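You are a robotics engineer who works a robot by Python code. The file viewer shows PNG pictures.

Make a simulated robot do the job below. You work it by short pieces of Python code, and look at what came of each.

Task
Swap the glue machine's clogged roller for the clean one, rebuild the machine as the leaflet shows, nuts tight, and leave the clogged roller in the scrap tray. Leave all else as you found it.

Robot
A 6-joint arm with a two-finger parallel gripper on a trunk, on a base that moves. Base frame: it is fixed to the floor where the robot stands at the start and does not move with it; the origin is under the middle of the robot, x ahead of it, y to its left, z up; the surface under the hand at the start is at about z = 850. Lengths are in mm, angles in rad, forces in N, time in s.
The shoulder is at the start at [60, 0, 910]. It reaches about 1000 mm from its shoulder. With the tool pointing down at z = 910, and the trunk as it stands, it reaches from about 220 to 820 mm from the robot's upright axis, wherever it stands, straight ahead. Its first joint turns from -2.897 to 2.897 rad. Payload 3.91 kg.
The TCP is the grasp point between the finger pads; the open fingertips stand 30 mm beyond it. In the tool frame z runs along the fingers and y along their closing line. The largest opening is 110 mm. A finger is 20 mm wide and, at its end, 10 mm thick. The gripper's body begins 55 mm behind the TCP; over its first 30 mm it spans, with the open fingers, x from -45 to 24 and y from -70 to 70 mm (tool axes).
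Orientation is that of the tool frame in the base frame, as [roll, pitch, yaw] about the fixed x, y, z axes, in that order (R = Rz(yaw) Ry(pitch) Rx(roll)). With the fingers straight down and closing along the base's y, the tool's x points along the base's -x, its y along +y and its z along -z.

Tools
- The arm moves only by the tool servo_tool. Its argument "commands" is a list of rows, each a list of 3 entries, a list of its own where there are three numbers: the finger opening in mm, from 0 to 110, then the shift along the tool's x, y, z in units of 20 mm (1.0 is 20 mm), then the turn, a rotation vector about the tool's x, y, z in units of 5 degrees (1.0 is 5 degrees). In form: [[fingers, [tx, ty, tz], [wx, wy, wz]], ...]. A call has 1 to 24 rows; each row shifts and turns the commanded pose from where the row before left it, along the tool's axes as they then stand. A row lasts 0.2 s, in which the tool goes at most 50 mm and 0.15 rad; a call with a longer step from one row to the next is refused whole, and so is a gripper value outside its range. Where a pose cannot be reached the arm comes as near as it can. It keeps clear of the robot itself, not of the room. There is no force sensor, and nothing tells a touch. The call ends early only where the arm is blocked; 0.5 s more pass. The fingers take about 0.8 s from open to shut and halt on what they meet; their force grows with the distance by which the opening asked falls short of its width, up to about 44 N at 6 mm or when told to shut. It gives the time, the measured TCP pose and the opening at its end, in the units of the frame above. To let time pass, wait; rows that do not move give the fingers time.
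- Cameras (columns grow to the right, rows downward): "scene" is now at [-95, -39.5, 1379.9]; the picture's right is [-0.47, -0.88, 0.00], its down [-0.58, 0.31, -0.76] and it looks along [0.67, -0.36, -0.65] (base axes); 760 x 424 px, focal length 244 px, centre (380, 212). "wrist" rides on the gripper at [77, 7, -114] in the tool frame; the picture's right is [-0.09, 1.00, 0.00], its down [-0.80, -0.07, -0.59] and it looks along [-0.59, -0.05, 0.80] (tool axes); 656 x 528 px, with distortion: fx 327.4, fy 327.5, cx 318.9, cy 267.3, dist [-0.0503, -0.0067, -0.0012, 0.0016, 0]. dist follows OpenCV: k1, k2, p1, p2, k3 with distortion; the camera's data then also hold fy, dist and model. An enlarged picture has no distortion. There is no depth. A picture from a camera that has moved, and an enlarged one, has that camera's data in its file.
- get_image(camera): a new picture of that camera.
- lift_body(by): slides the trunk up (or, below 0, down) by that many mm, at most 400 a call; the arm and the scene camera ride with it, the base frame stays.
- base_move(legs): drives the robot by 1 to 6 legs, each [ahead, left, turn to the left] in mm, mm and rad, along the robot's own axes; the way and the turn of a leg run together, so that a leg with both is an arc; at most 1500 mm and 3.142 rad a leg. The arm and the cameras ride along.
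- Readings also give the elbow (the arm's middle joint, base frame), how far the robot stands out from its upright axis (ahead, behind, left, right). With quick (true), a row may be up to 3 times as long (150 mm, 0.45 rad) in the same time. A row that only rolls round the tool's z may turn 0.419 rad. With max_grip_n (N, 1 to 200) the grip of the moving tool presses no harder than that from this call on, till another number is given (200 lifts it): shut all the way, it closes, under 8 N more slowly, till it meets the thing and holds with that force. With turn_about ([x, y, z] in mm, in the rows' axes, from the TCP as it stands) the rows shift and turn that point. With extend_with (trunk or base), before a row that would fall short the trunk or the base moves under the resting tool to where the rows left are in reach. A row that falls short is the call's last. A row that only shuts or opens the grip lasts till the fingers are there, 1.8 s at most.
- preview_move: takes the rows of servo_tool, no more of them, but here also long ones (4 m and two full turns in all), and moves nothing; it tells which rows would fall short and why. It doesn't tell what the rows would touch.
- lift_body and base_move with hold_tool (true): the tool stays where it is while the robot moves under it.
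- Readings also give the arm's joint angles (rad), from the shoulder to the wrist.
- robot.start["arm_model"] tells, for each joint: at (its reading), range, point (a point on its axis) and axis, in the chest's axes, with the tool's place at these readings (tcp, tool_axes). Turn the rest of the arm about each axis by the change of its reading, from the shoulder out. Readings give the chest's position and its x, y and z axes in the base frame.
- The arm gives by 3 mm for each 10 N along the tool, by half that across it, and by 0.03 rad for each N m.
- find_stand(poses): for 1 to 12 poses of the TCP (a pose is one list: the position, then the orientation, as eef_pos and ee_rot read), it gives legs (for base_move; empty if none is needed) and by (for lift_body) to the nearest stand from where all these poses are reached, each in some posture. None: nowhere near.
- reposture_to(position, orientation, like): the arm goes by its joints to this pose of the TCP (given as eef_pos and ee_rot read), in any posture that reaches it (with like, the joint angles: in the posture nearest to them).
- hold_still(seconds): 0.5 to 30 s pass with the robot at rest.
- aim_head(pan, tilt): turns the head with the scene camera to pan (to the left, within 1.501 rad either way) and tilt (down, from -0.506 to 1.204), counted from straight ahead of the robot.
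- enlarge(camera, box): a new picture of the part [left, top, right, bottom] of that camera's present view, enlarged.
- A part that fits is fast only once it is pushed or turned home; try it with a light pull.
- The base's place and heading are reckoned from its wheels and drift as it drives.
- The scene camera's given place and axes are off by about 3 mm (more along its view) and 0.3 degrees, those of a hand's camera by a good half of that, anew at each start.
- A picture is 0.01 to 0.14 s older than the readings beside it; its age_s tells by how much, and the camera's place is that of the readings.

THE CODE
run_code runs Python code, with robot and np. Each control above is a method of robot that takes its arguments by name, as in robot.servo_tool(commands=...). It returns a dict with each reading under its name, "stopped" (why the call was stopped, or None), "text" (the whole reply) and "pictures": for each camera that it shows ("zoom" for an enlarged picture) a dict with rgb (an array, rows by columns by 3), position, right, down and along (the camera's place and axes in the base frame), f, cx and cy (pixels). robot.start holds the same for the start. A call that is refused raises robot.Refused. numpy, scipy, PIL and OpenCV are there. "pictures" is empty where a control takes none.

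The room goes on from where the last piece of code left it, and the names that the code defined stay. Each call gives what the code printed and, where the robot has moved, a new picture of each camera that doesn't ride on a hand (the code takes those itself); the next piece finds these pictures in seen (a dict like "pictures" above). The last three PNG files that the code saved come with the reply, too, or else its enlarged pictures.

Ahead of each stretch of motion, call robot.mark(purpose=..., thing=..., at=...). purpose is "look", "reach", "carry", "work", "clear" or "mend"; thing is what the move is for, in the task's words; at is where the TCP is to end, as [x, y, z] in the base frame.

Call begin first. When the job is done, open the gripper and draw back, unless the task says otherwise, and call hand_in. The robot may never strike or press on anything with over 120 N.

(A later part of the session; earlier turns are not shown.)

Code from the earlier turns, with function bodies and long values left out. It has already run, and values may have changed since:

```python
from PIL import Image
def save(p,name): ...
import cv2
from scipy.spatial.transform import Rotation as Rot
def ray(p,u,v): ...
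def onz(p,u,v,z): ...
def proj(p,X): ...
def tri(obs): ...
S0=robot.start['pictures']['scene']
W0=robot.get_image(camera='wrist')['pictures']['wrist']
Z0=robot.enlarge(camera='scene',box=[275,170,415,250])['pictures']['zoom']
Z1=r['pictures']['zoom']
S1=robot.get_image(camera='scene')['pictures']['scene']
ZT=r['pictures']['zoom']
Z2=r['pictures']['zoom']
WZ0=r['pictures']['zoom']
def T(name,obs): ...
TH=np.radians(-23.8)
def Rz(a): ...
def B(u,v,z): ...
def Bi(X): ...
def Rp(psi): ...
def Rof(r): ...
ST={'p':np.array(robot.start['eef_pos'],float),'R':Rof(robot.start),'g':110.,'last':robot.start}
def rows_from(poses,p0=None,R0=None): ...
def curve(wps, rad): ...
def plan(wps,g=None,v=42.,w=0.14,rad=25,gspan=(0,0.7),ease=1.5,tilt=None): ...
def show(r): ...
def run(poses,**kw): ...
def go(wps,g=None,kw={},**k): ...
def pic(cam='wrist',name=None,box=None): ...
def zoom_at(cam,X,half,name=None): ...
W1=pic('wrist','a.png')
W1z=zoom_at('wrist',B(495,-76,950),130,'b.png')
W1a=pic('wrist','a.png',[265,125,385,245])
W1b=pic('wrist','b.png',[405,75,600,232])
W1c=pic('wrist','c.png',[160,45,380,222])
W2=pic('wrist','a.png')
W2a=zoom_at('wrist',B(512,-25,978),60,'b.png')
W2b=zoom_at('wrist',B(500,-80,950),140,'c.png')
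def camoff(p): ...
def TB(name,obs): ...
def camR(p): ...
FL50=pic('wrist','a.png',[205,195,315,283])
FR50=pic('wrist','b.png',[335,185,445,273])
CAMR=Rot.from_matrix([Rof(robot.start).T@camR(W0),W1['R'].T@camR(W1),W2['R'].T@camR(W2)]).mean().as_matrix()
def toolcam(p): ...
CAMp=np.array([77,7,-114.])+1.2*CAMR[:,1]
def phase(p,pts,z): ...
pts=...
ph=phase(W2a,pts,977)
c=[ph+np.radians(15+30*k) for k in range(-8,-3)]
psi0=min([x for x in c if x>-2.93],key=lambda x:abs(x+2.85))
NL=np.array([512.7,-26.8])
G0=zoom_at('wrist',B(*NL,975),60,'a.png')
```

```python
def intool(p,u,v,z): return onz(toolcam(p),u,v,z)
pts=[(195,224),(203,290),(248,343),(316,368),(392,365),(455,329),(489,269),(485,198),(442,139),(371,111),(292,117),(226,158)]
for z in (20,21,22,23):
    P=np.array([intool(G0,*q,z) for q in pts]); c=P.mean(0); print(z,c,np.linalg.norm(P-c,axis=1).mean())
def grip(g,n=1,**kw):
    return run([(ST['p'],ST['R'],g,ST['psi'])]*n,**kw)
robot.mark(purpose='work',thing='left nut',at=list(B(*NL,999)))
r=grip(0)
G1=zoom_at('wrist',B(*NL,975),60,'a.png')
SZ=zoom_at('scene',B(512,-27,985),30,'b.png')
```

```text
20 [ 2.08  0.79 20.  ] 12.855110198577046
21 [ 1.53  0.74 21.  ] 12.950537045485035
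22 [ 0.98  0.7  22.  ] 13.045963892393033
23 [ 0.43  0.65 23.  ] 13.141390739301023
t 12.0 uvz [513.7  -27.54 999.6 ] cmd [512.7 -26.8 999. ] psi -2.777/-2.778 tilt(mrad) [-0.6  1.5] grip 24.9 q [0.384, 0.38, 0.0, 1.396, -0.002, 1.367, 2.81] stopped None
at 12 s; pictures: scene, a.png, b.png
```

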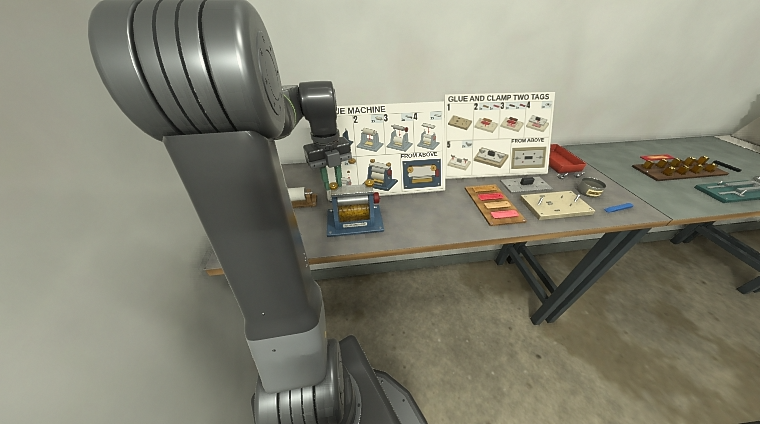

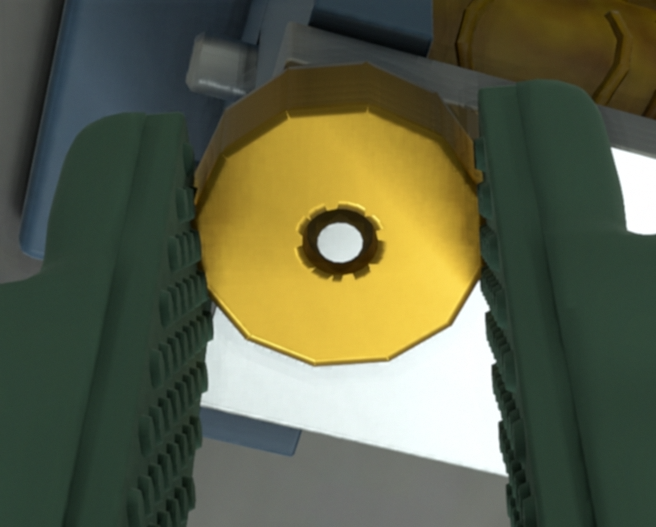

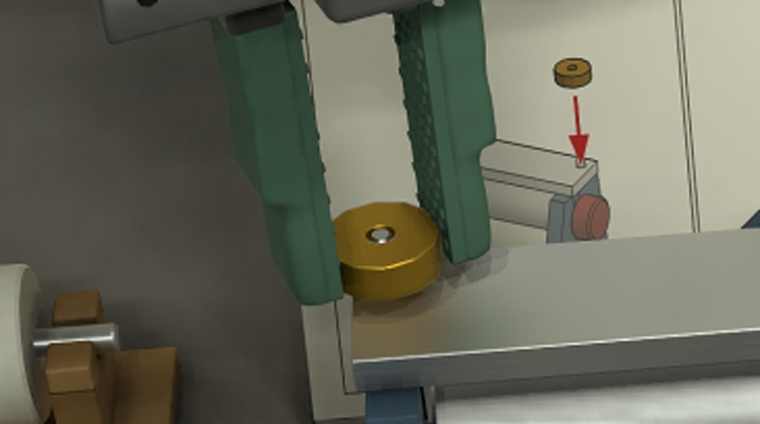

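```python
def roll(dpsi,g=None,dz=0,w=0.38,ease=1.5,dxy=(0,0),**kw):
    c=Bi(ST['p'])
    poses=plan([(c[0]+dxy[0],c[1]+dxy[1],c[2]+dz,ST['psi']+dpsi)],g=g,w=w,ease=ease)
    if dz==0 and tuple(dxy)==(0,0):
        poses=[(ST['p'],)+q[1:] for q in poses]
    else: kw['quick']=True
    return run(poses,**kw)
r=roll(np.pi,w=0.33)
G2=pic('wrist','a.png',[262,175,382,271]); print(camoff(G2), Bi(G2['position']-ST['R']@np.array([77,7,-114.])))
SZ=zoom_at('scene',B(512,-27,985),30,'b.png')
print(proj(pic(),B(*NL,975)))
```

```text
t 14.9 uvz [ 512.1   -27.37 1000.3 ] cmd [512.7 -26.8 999. ] psi 0.367/0.364 tilt(mrad) [-0.7  4.6] grip 24.1 q [0.387, 0.379, 0.0, 1.396, 0.003, 1.368, -0.34] stopped None
[  75.15    6.17 -114.05] [ 514.27  -28.25 1000.3 ]
[320.87 222.41]
at 15 s; pictures: scene, a.png, b.png
```

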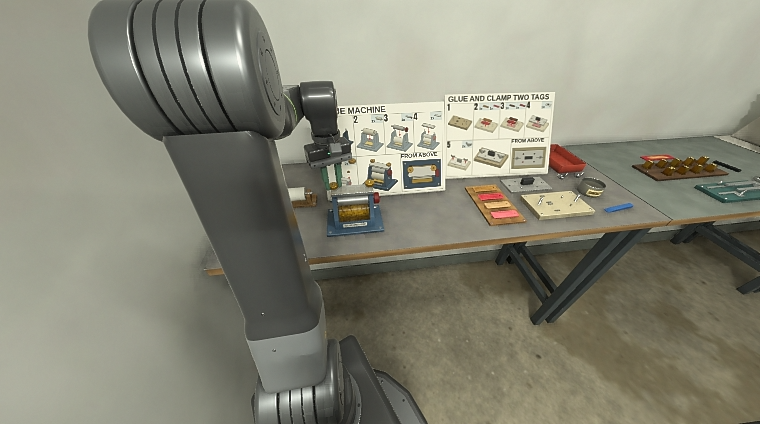

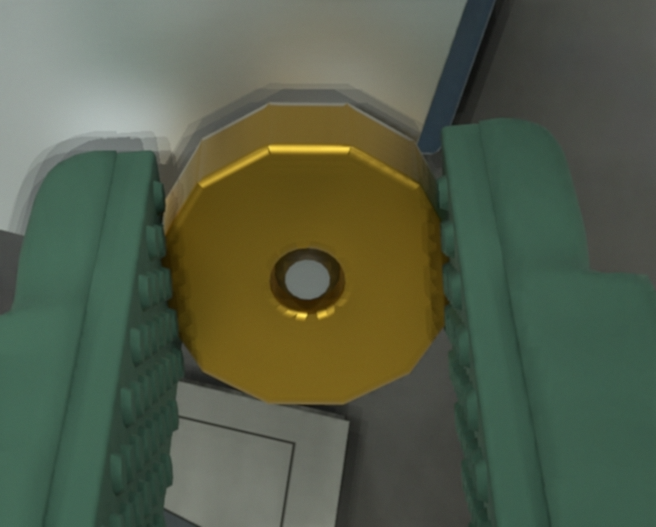

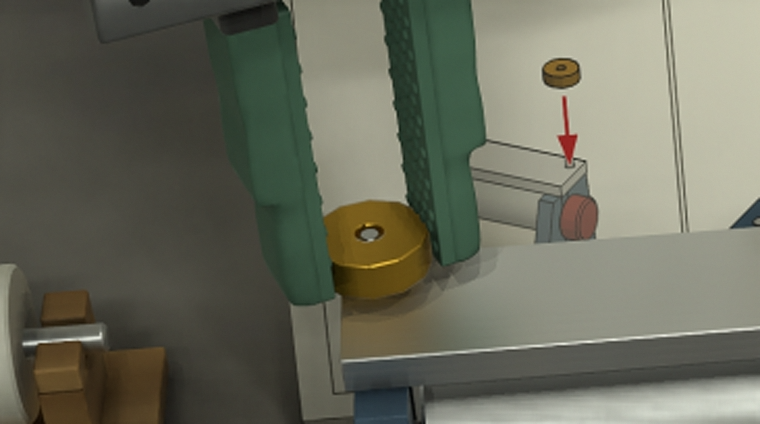

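```python
SZ1=SZ
r=roll(np.radians(150),dz=2.0,dxy=(0.8,-0.3),w=0.36)
NB=[262,175,382,271]
G3=pic('wrist','a.png',NB); print(camoff(G3), Bi(G3['position']-ST['R']@np.array([77,7,-114.])))
SB=[304,170,364,204]
SZ=zoom_at('scene',B(512,-27,985),30,'b.png')
print(SZ['cx'],SZ['cy'],SZ['f'],SZ1['cx'],SZ1['cy'])
```

```text
t 17.0 uvz [ 512.82  -27.27 1001.7 ] cmd [ 513.5  -27.1 1001. ] psi 2.983/2.982 tilt(mrad) [-0.3 -1.6] grip 24.0 q [0.384, 0.379, 0.0, 1.395, -0.003, 1.367, -2.951] stopped None
[  79.06    5.86 -112.89] [ 515.08  -26.2  1000.6 ]
953.6 573.6 3043.1 953.6 573.6
at 17 s; pictures: scene, a.png, b.png
```

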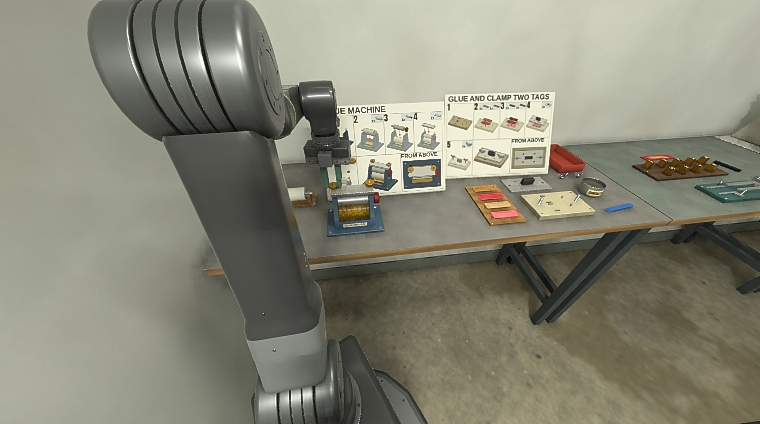

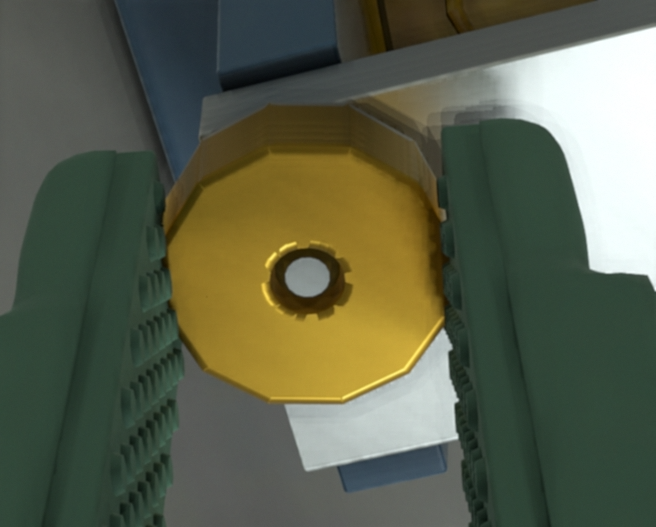

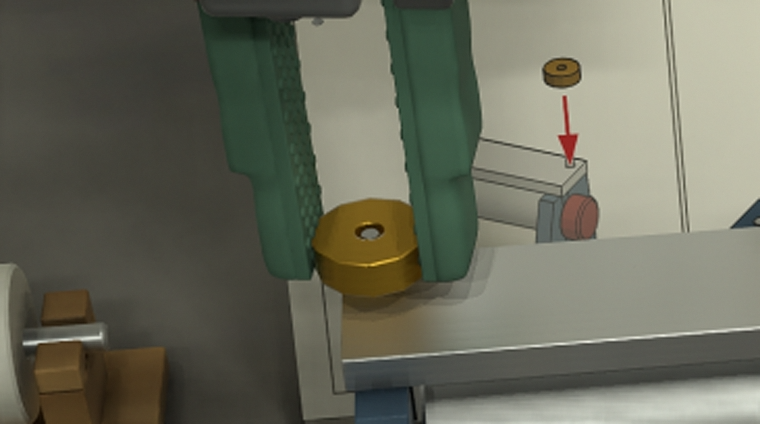

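```python
SBOX=None
def seq(*steps):
    # chain several plans without running; steps are callables that return poses
    keep=dict(ST); out=[]
    for s in steps:
        ps=s(); out+=ps; ST.update(p=ps[-1][0],R=ps[-1][1],g=ps[-1][2],psi=ps[-1][3])
    ST.update(keep); return out
def hold(g,n=1): return lambda: [(ST['p'],ST['R'],g,ST['psi'])]*n
def to(wps,**k): return lambda: plan(wps,**k)
NL=np.array([513.4,-27.0])
def stroke_off(N,z,psi_a,dpsi,lift=2.4):
    run(seq(hold(35),to([(*N,z,psi_a)],w=0.42,ease=1.2),hold(0)),quick=True)
    return run(seq(to([(*N,z+lift,psi_a+dpsi)],w=0.38)),quick=True)
def nutpics(N):
    G=pic('wrist','a.png',NB); print(Bi(G['position']-ST['R']@np.array([77,7,-114.])))
    S=zoom_at('scene',B(N[0]-1.4,N[1],985),30,'b.png'); return G,S
r=stroke_off(NL,1000,psi0,np.radians(330))
G4,SZ=nutpics(NL)
```

```text
t 21.1 uvz [ 512.68  -27.22 1002.  ] cmd [ 513.4  -27.  1000. ] psi -2.780/-2.778 tilt(mrad) [-5.4  2.9] grip 25.5 q [0.387, 0.382, 0.0, 1.389, 0.003, 1.375, 2.806] stopped None
t 24.9 uvz [ 513.36  -28.02 1002.5 ] cmd [ 513.4  -27.  1002.4] psi 2.984/2.982 tilt(mrad) [-4.7  2.4] grip 25.5 q [0.386, 0.382, 0.0, 1.388, 0.0, 1.377, -2.955] stopped None
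[ 515.36  -28.81 1000.4 ]
at 25 s; pictures: scene, a.png, b.png
```

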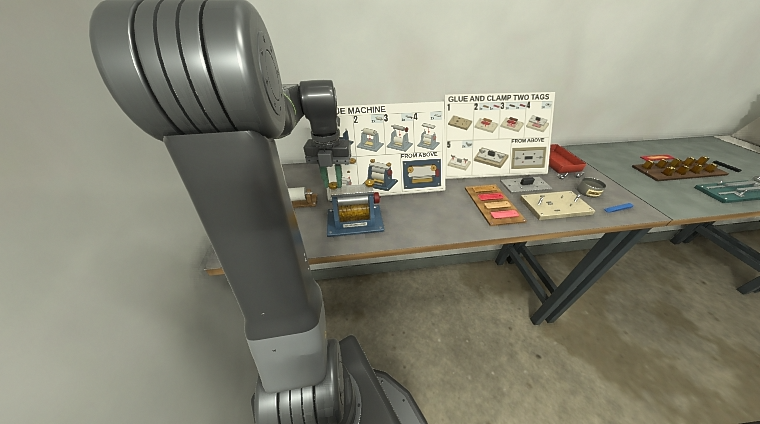

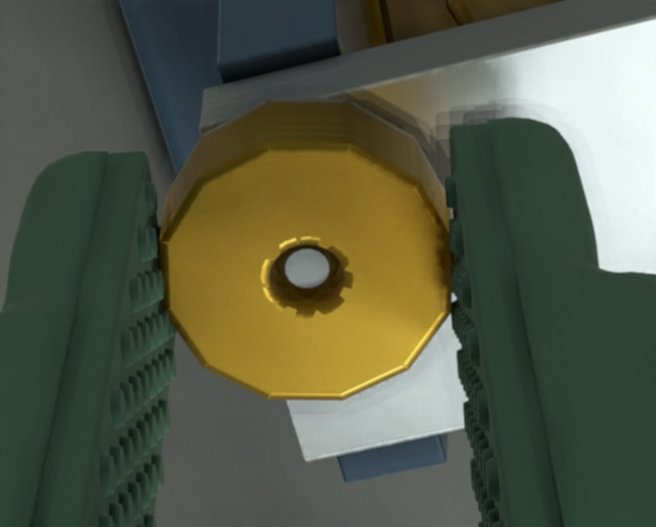

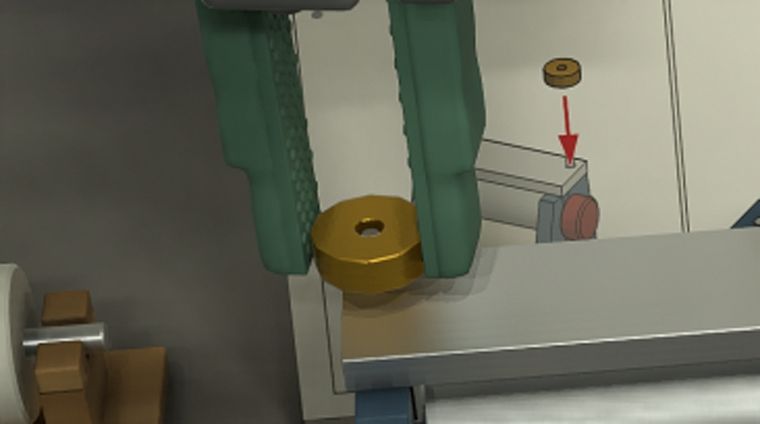

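```python
r=stroke_off(NL,1000.3,psi0,np.radians(330),lift=3.0)
G5,SZ=nutpics(NL)
```

```text
t 29.0 uvz [ 513.89  -28.22 1001.3 ] cmd [ 513.4  -27.  1000.3] psi -2.782/-2.778 tilt(mrad) [-6.6  3.5] grip 25.3 q [0.387, 0.382, 0.0, 1.388, 0.003, 1.375, 2.81] stopped None
t 32.8 uvz [ 512.78  -27.94 1002.6 ] cmd [ 513.4  -27.  1003.3] psi 2.980/2.982 tilt(mrad) [-4.5 -2.9] grip 25.3 q [0.384, 0.379, 0.0, 1.389, -0.003, 1.375, -2.948] stopped None
[ 515.91  -26.6  1002.1 ]
at 33 s; pictures: scene, a.png, b.png
```

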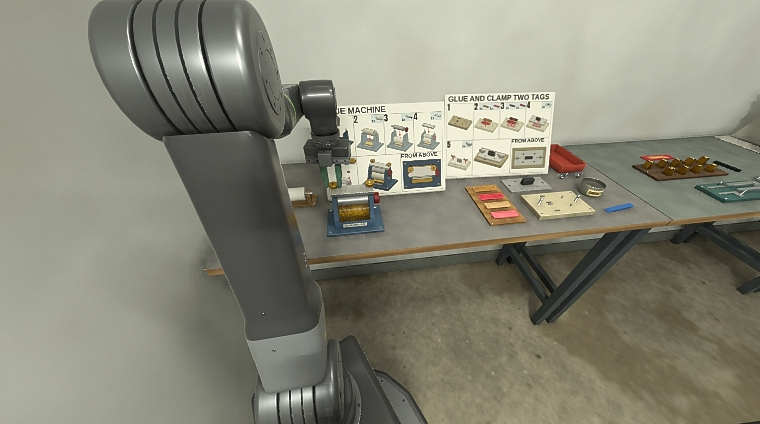

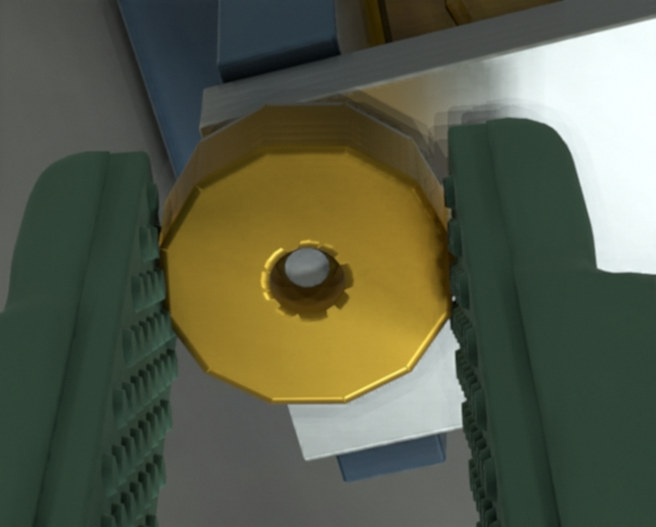

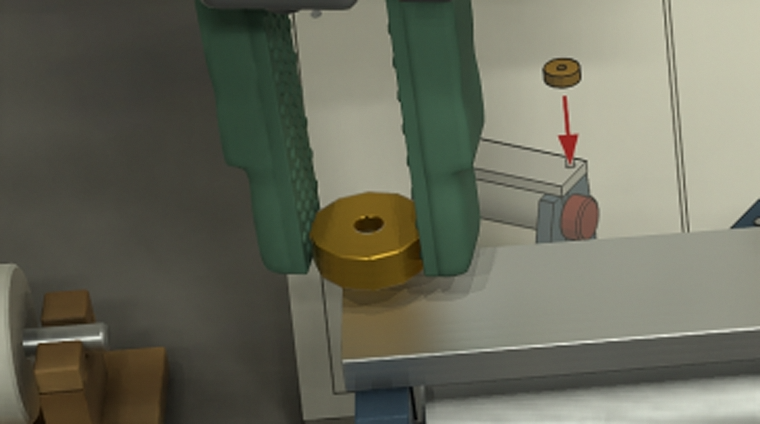

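```python
r=stroke_off(NL,1001.2,psi0,np.radians(330),lift=3.2)
G6,SZ=nutpics(NL)
```

```text
t 37.1 uvz [ 512.38  -28.01 1002.4 ] cmd [ 513.4  -27.  1001.2] psi -2.785/-2.778 tilt(mrad) [-3.8  4.5] grip 24.3 q [0.389, 0.379, 0.0, 1.389, 0.005, 1.375, 2.81] stopped None
t 40.9 uvz [ 512.62  -27.58 1003.5 ] cmd [ 513.4  -27.  1004.4] psi 2.979/2.982 tilt(mrad) [-5.   0.2] grip 24.2 q [0.386, 0.38, 0.0, 1.388, 0.0, 1.379, -2.95] stopped None
[ 515.17  -27.14 1002.  ]
at 41 s; pictures: scene, a.png, b.png
```

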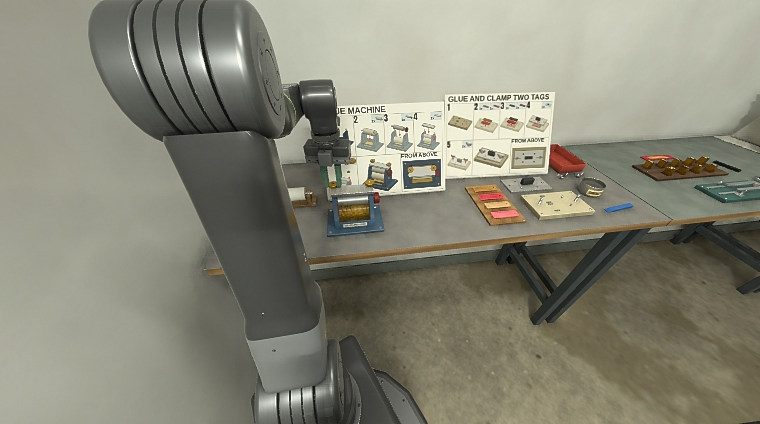

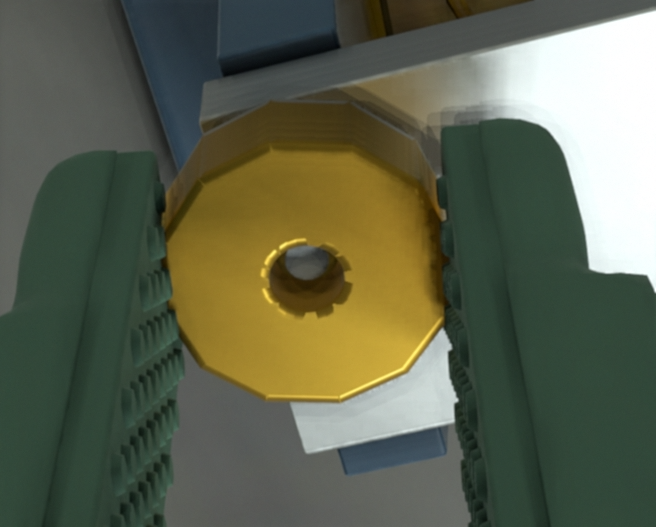

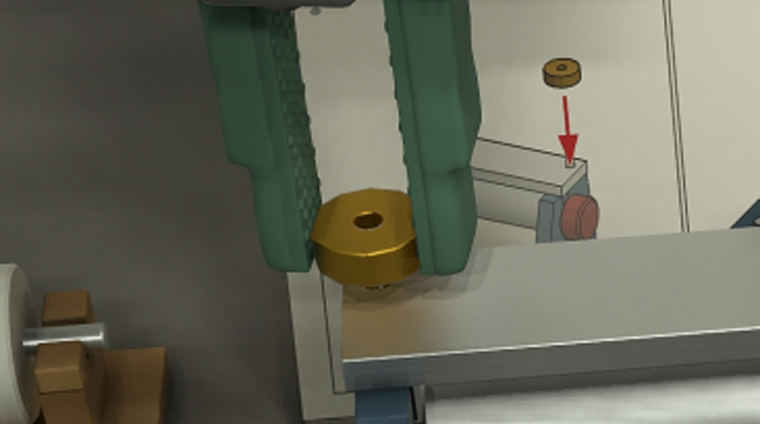

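```python
def nut_rows(S,x0,x1):
    a=S['rgb'][:,x0:x1].astype(float).mean(1)
    gold=(a[:,0]-a[:,2])/(a[:,0]+a[:,2]+1)
    idx=np.where(gold[120:320]>0.38)[0]+120
    return idx.min(),gold
def nut_top(S,x0=360,x1=380):
    i,g=nut_rows(S,x0,x1)
    return i-1+(0.38-g[i-1])/(g[i]-g[i-1])
tops=[nut_top(SZ)]; print(nut_top(SZ1),tops)
zc=1001.2; nst=4
for k in range(2):
    zc+=0.92; nst+=1
    r=stroke_off(NL,zc,psi0,np.radians(330),lift=3.4)
    G7,SZ=nutpics(NL); tops.append(nut_top(SZ)); print(nst,tops)
    if r['stopped'] or tops[-2]-tops[-1]>5.5: break
```

```text
201.40423332971153 [np.float64(189.44867920028486)]
t 45.2 uvz [ 512.95  -26.34 1002.3 ] cmd [ 513.4   -27.   1002.12] psi -2.782/-2.778 tilt(mrad) [-6.6  3.5] grip 25.5 q [0.386, 0.382, 0.0, 1.388, 0.003, 1.377, 2.81] stopped None
t 49.0 uvz [ 513.63  -28.12 1003.9 ] cmd [ 513.4   -27.   1005.52] psi 2.975/2.982 tilt(mrad) [-1.3 -1.4] grip 25.5 q [0.386, 0.379, 0.0, 1.384, -0.002, 1.381, -2.946] stopped None
[ 514.73  -27.88 1004.6 ]
5 [np.float64(189.44867920028486), np.float64(180.4959472542681)]
at 49 s; pictures: scene, a.png, b.png
```

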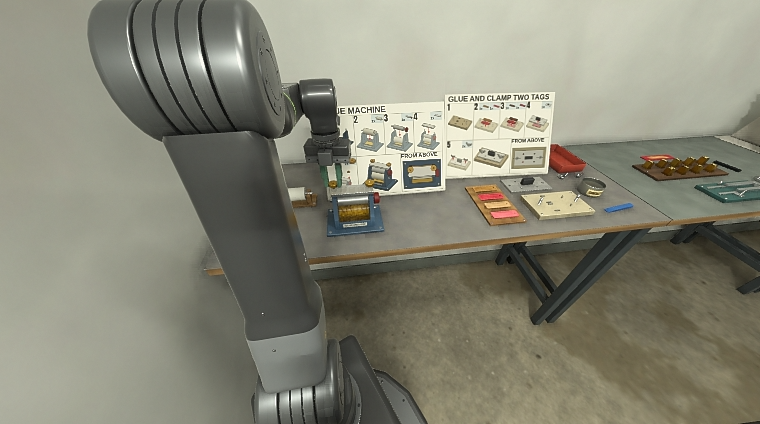

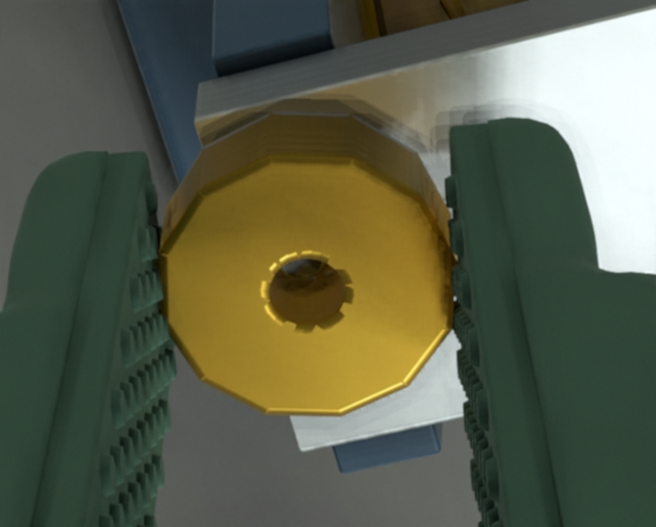

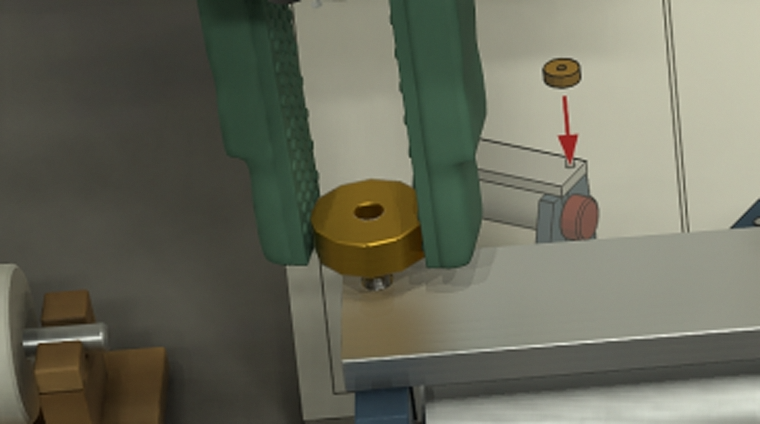

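```python
robot.mark(purpose='carry',thing='left nut',at=list(B(470,110,880)))
r=go([(*NL,1022,ST['psi'])],v=8)
G8,SZ=nutpics(NL)
def fix(p):
    # better camera pose: mean of the two readings, with the corrected mount
    if p.get('cam','wrist')!='wrist' : return p
    q=dict(p); Rc=camR(p); R1=Rc@CAMR.T
    if 'R' in p:
        R=Rot.from_matrix([R1,p['R']]).mean().as_matrix(); t=0.5*(p['tcp']+p['position']-R@np.array([77,7,-114.]))
    else: R=R1; t=p['position']-R@np.array([77,7,-114.])
    q['position']=t+R@CAMp; q['right'],q['down'],q['along']=(R@CAMR).T; return q
for p in (Z0,Z1,Z2,S0,S1,ZT): p['cam']='scene'
for p in (W0,WZ0): p['cam']='wrist';p['tcp']=np.array(robot.start['eef_pos']);p['R']=Rof(robot.start)
def TF(name,obs): return TB(name,[(fix(p),u,v) for p,u,v in obs])
TF('studL',[(W1a,310,399.5),(W2a,351.5,242.5),(G0,343,245),(G2,307.5,279.5)])
TF('sFL',[(W1c,407,104),(W2a,138,292),(WZ0,248,130),(Z1,208,373)])
TF('sFL w',[(W1c,407,104),(W2a,138,292),(WZ0,248,130)])
TF('sBL',[(W1c,574,377),(W2,301,101.5),(WZ0,261,298),(Z1,216,226)])
TF('leaf corner',[(Z0,362,162),(WZ0,292,383)])
c=TF('base FL top',[(W1c,415,50),(W2a,76,329),(WZ0,275,113),(Z1,186,393)])
o,d=ray(Z1,186,404); t=(c[0]-Bi(o)[0])/(Rz(-TH)@d)[0]; print('base bottom',Bi(o+d*t))
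c=TF('crad FR screw',[(Z0,290,176),(WZ0,359,385),(W1b,66,354),(W2,234,13)])
c=TF('crad FL screw',[(Z0,71,185),(WZ0,562,437),(W1b,527,93)])
TF('clean shaft L',[(Z0,74,129),(WZ0,541,484),(W1b,591,197)])
TF('clean shaft R',[(Z0,279,121),(W1b,129,436)])
```

```text
t 50.0 uvz [ 513.46  -26.01 1022.  ] cmd [ 513.4  -27.  1022. ] psi 2.973/2.982 tilt(mrad) [-1.3 -1.4] grip 0.0 q [0.386, 0.365, 0.0, 1.353, -0.002, 1.426, -2.943] stopped None
[ 514.95  -27.89 1021.7 ]
studL [513.4  -27.47 977.23] [0.3 0.3 0.4 0.3]
sFL [442.28  -4.27 859.46] [1.8 0.9 1.4 2. ]
sFL w [442.15  -5.31 857.47] [1.2 0.7 0.9]
sBL [539.69  -4.53 859.86] [1.6 1.6 1.4 2.4]
leaf corner [601.04   9.13 855.66] [0.9 0.9]
base FL top [432.03   5.78 856.45] [2.7 1.2 3.6 2.3]
base bottom [432.03   7.43 852.47]
crad FR screw [587.7   51.64 856.81] [2.7 1.4 1.5 1.7]
crad FL screw [588.23 190.05 856.5 ] [2.9 2.1 2.5]
clean shaft L [610.28 185.43 885.06] [2.9 1.9 2.3]
clean shaft R [606.05  55.9  889.41] [2.3 2.3]
at 50 s; pictures: scene, a.png, b.png
```

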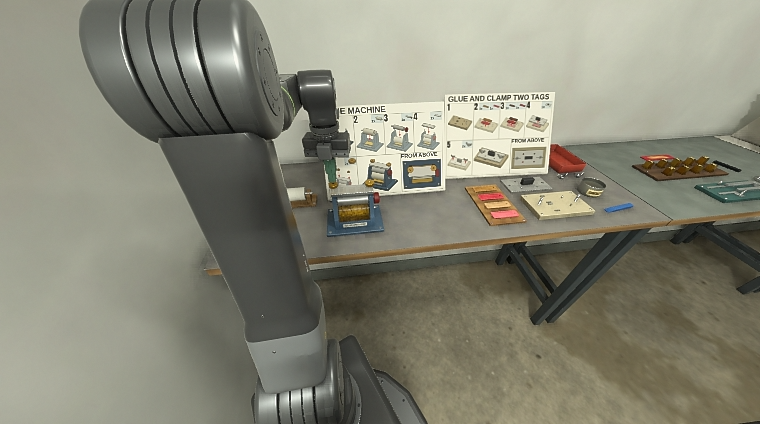

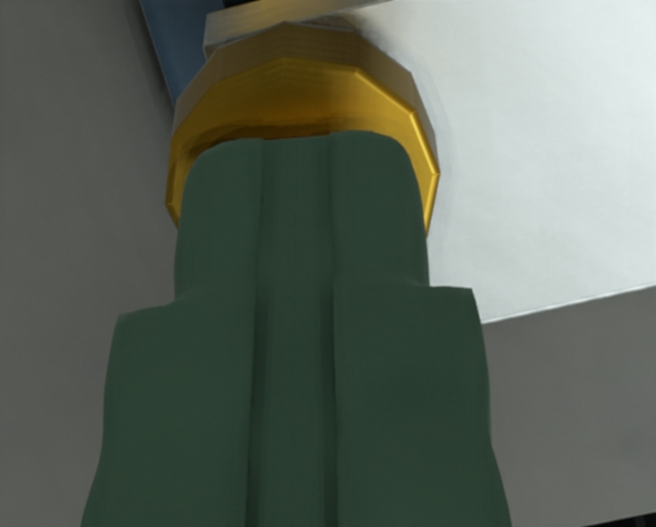

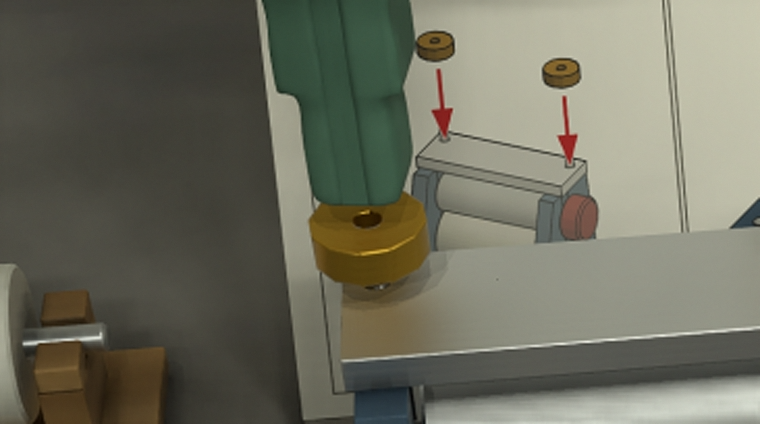

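```python
robot.mark(purpose='mend',thing='left nut',at=list(B(*NL,1002)))
r=run(seq(hold(38),to([(*NL,1002,ST['psi']-np.pi)],w=0.38)),quick=True)
G9,SZ=nutpics(NL); print(nut_top(SZ))
G9z=pic('wrist','c.png',[290,200,350,248])
```

```text
t 53.1 uvz [513.43 -28.42 999.7 ] cmd [ 513.4  -27.  1002. ] psi -0.170/-0.160 tilt(mrad) [-1.4 -2.4] grip 37.9 q [0.384, 0.38, 0.0, 1.391, -0.002, 1.372, 0.202] stopped None
[ 515.45  -28.05 1001.5 ]
188.53003137414086
at 53 s; pictures: scene, a.png, b.png, c.png
```

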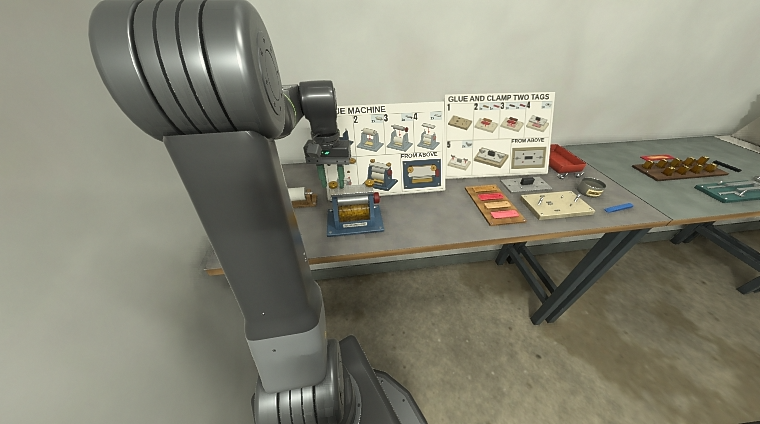

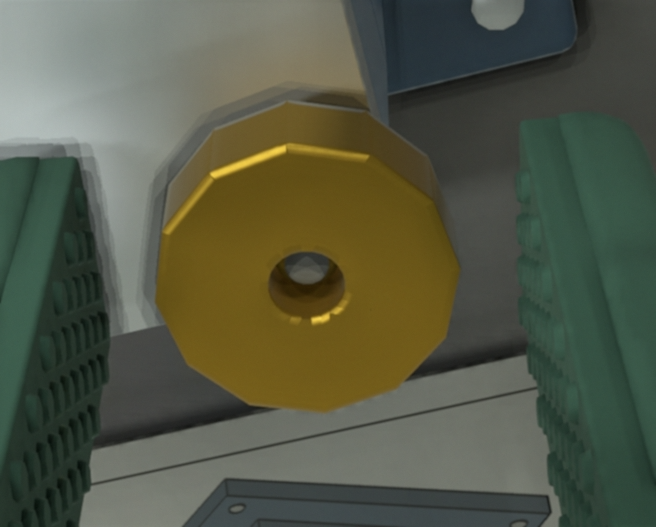

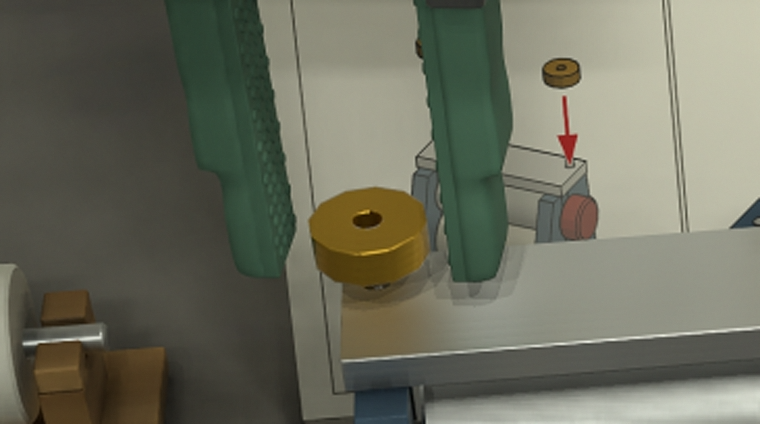

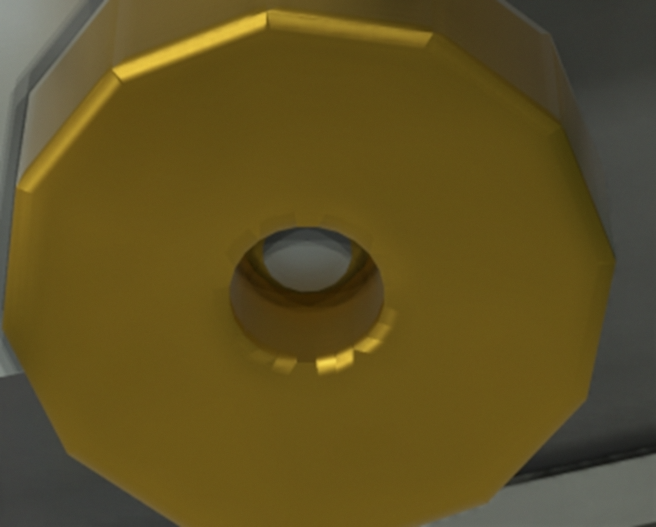

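```python
def rectify(p,c,z,half=16,px=10):
    n=int(2*half*px); q=toolcam(p)
    ys,xs=np.meshgrid(np.linspace(-half,half,n),np.linspace(half,-half,n))
    X=np.stack([xs+c[0],ys+c[1],np.full_like(xs,z)],-1)-q['position']
    u=q['f']*(X@q['right'])/(X@q['along'])+q['cx']; v=q['f']*(X@q['down'])/(X@q['along'])+q['cy']
    return cv2.remap(p['rgb'],u.astype(np.float32),v.astype(np.float32),cv2.INTER_CUBIC)
ims=[];im2=[]
for p,uv in ((G1,(340,239)),(G2,(307,280)),(G3,(307,279)),(G4,(307,275)),(G5,(307,279)),(G6,(307,277)),(G7,(307,290)),(G9,(307,284))):
    c=intool(p,*uv,21.5); print(c)
    ims.append(rectify(p,c,21.5)); a=rectify(p,c,21.5,5,32).astype(float); a=255*(a/a.max())**0.6; im2.append(a.astype(np.uint8))
Image.fromarray(np.vstack([np.hstack(ims[:4]),np.hstack(ims[4:])])).save('a.png')
Image.fromarray(np.vstack([np.hstack(im2[:4]),np.hstack(im2[4:])])).save('b.png')
```

```text
[ 0.65 -0.05 21.5 ]
[ 0.38 -0.08 21.5 ]
[ 0.48 -0.07 21.5 ]
[ 0.87 -0.04 21.5 ]
[ 0.48 -0.07 21.5 ]
[ 0.68 -0.06 21.5 ]
[-0.61 -0.17 21.5 ]
[-0.01 -0.12 21.5 ]
at 53 s; pictures: a.png, b.png
```

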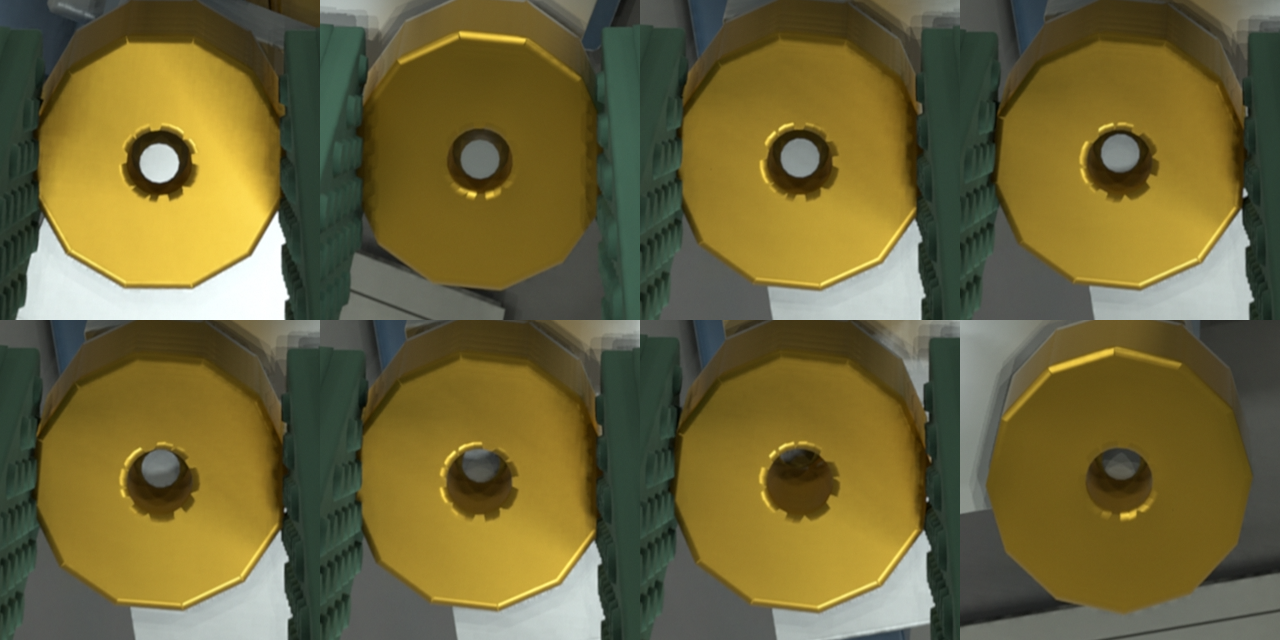

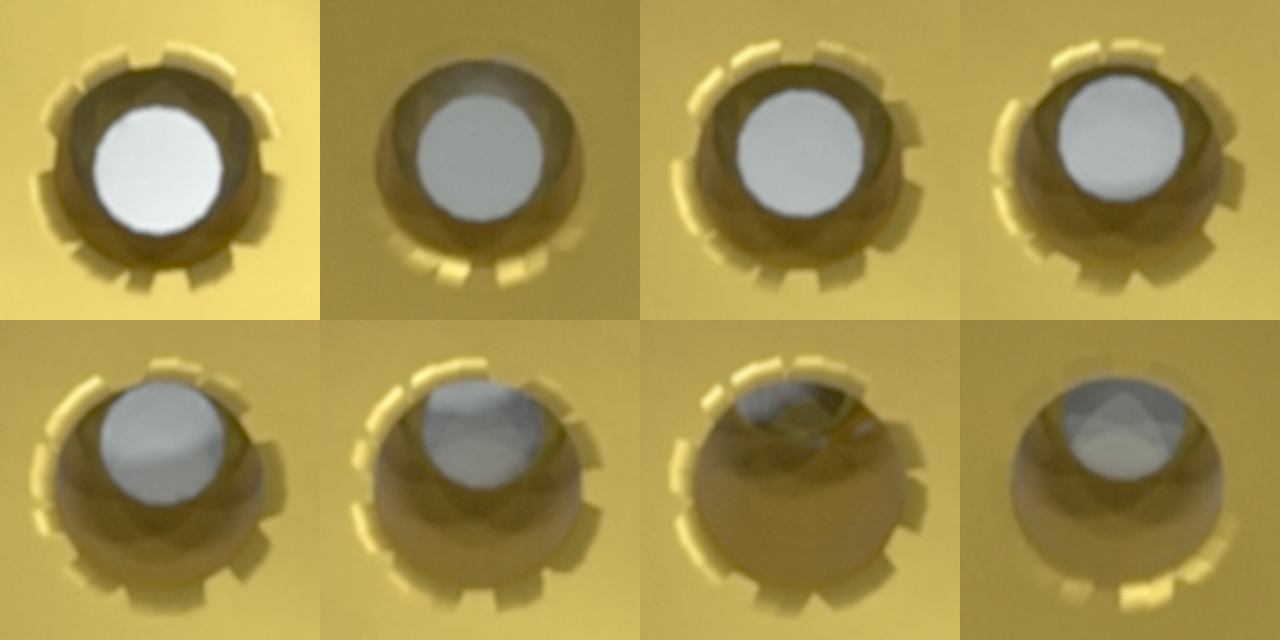

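```python
r=run(seq(to([(*NL,1000.5,ST['psi']-np.radians(14))],w=0.14),hold(0,2)))
G10=pic('wrist',None,NB); S10=zoom_at('scene',B(NL[0]-1.4,NL[1],985),30); print(nut_top(S10))
r=run(seq(to([(*NL,1004.5,ST['psi']+np.radians(90))],w=0.25)),quick=True)
G11,SZ=nutpics(NL); print(nut_top(SZ)); save(G10,'c.png')
```

```text
t 55.2 uvz [513.07 -27.6  998.8 ] cmd [ 513.4  -27.  1000.5] psi -0.414/-0.404 tilt(mrad) [-2.5 -0.7] grip 24.8 q [0.386, 0.38, 0.0, 1.395, -0.002, 1.367, 0.445] stopped None
188.4657238721127
t 57.2 uvz [ 512.54  -27.4  1003.5 ] cmd [ 513.4  -27.  1004.5] psi 1.159/1.166 tilt(mrad) [-2.8  0.1] grip 24.7 q [0.386, 0.377, 0.0, 1.386, 0.0, 1.379, -1.131] stopped None
[ 513.79  -27.36 1003.7 ]
Traceback (most recent call last):
  File "code24", line 5, in <module>
    G11,SZ=nutpics(NL); print(nut_top(SZ)); save(G10,'c.png')
                              ~~~~~~~^^^^
  File "code20", line 8, in nut_top
    i,g=nut_rows(S,x0,x1)
        ~~~~~~~~^^^^^^^^^
  File "code20", line 6, in nut_rows
    return idx.min(),gold
           ~~~~~~~^^
ValueError: zero-size array to reduction operation minimum which has no identity
at 57 s; pictures: scene, a.png, b.png
```

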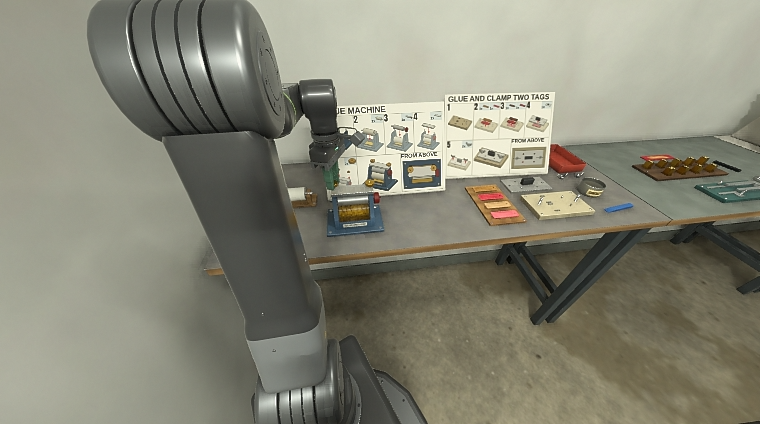

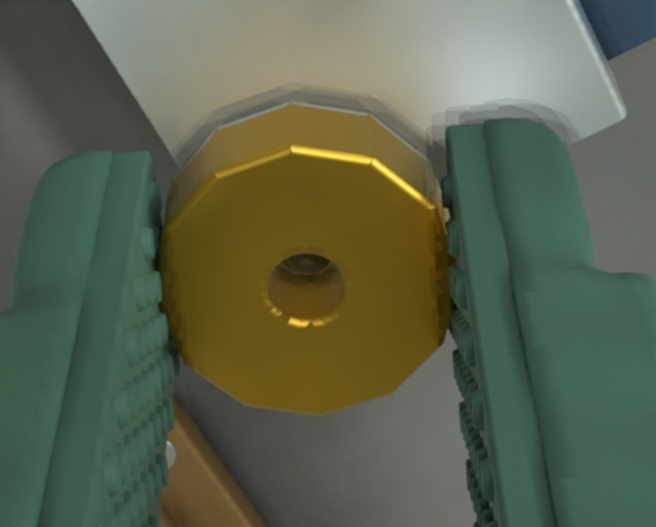

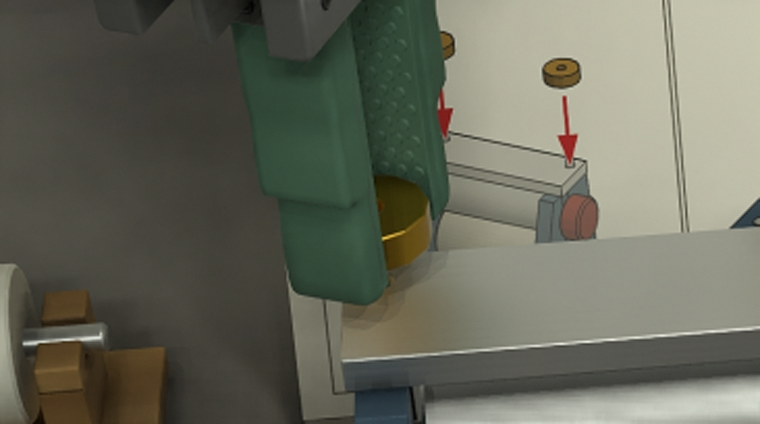

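```python
ims=[]
for p,uv in ((G9,(307,284)),(G10,(307,287)),(G11,(306,287))):
    c=intool(p,*uv,21.); ims.append(rectify(p,c,21.,16,13))
Image.fromarray(np.hstack(ims)).save('a.png'); save(G10,'b.png'); save(S10,'c.png')
```

```text
at 57 s; pictures: a.png, b.png, c.png
```

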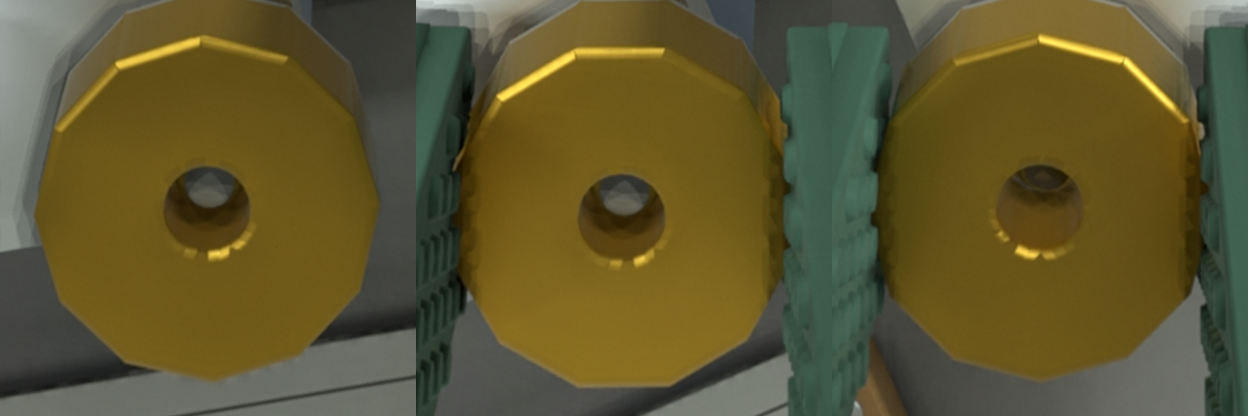

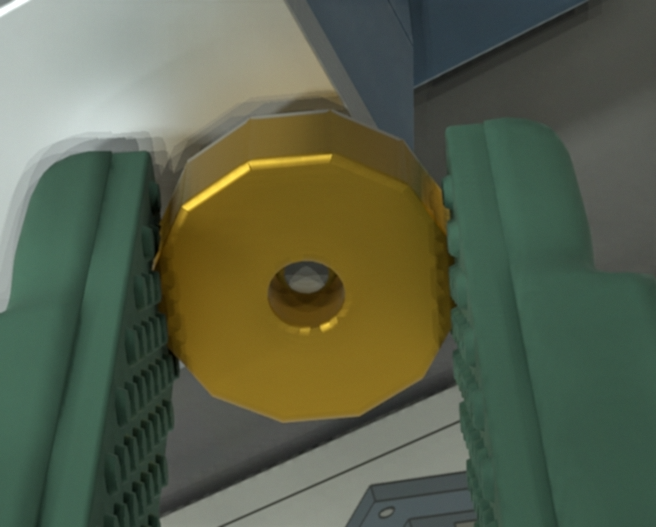

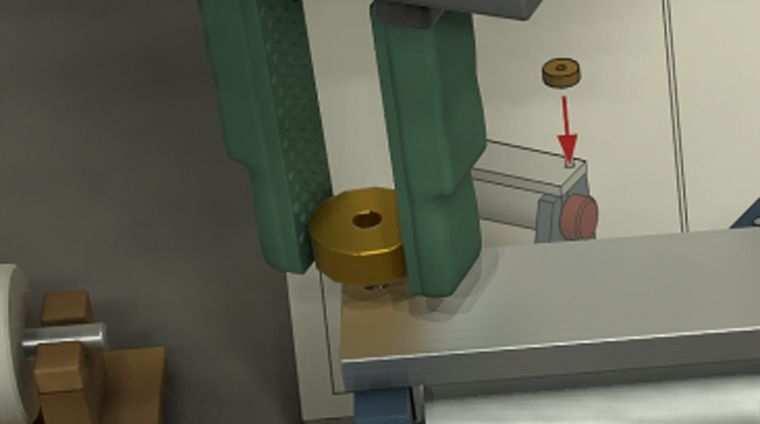

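```python
NL=np.array([512.8,-27.5])
r=run(seq(to([(*NL,1010,ST['psi']+np.radians(45))],w=0.12,v=1.2)))
G12,SZ=nutpics([513.4,-27])
```

```text
t 59.3 uvz [ 512.61  -28.79 1007.7 ] cmd [ 512.8  -27.5 1010. ] psi 1.943/1.952 tilt(mrad) [-0.5  3. ] grip 24.7 q [0.389, 0.374, 0.0, 1.377, 0.003, 1.391, -1.918] stopped None
[ 513.42  -28.3  1008.2 ]
at 59 s; pictures: scene, a.png, b.png
```

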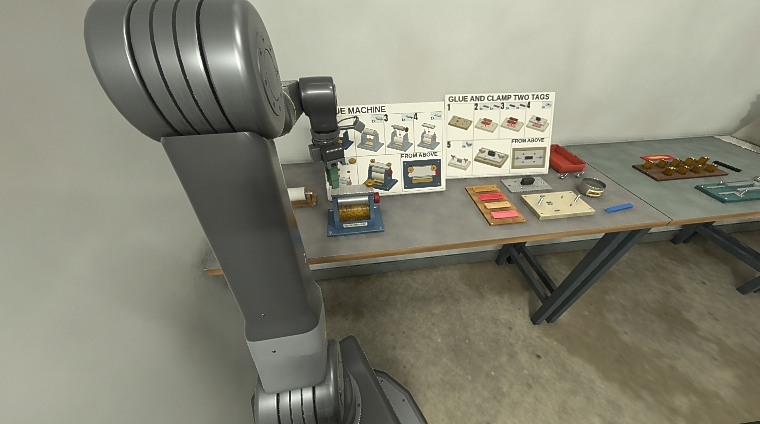

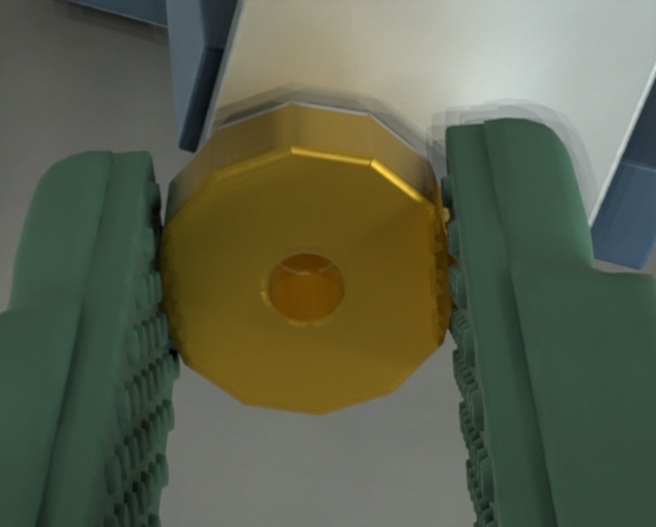

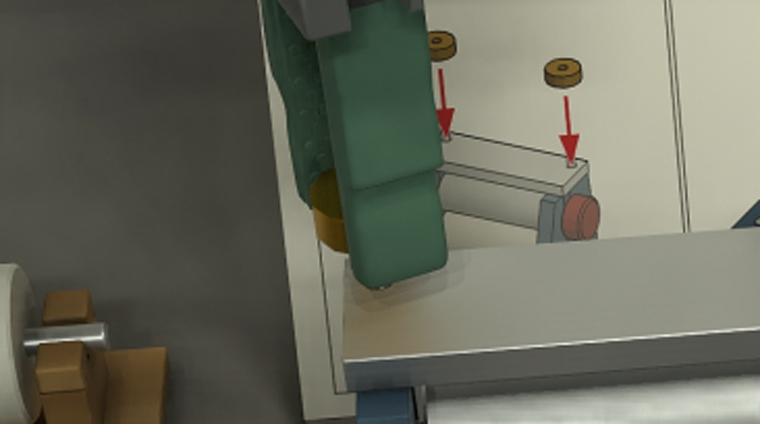

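```python
a=intool(G12,291,148,20.5); 
for z in (28,29,30,31,32,33): print(z,intool(G12,291,101,z),a)
r=run(seq(to([(*NL,1019,ST['psi']+np.radians(45))],w=0.13,v=2)))
G13,SZ=nutpics([513.4,-27])
```

```text
28 [14.16 -0.22 28.  ] [13.32 -0.24 20.5 ]
29 [13.73 -0.27 29.  ] [13.32 -0.24 20.5 ]
30 [13.29 -0.32 30.  ] [13.32 -0.24 20.5 ]
31 [12.86 -0.37 31.  ] [13.32 -0.24 20.5 ]
32 [12.43 -0.42 32.  ] [13.32 -0.24 20.5 ]
33 [11.99 -0.47 33.  ] [13.32 -0.24 20.5 ]
t 61.1 uvz [ 513.16  -28.54 1020.2 ] cmd [ 512.8  -27.5 1019. ] psi 2.729/2.737 tilt(mrad) [-1.6 -1.1] grip 24.7 q [0.387, 0.367, 0.0, 1.356, -0.003, 1.417, -2.7] stopped None
[ 514.99  -29.31 1018.9 ]
at 61 s; pictures: scene, a.png, b.png
```

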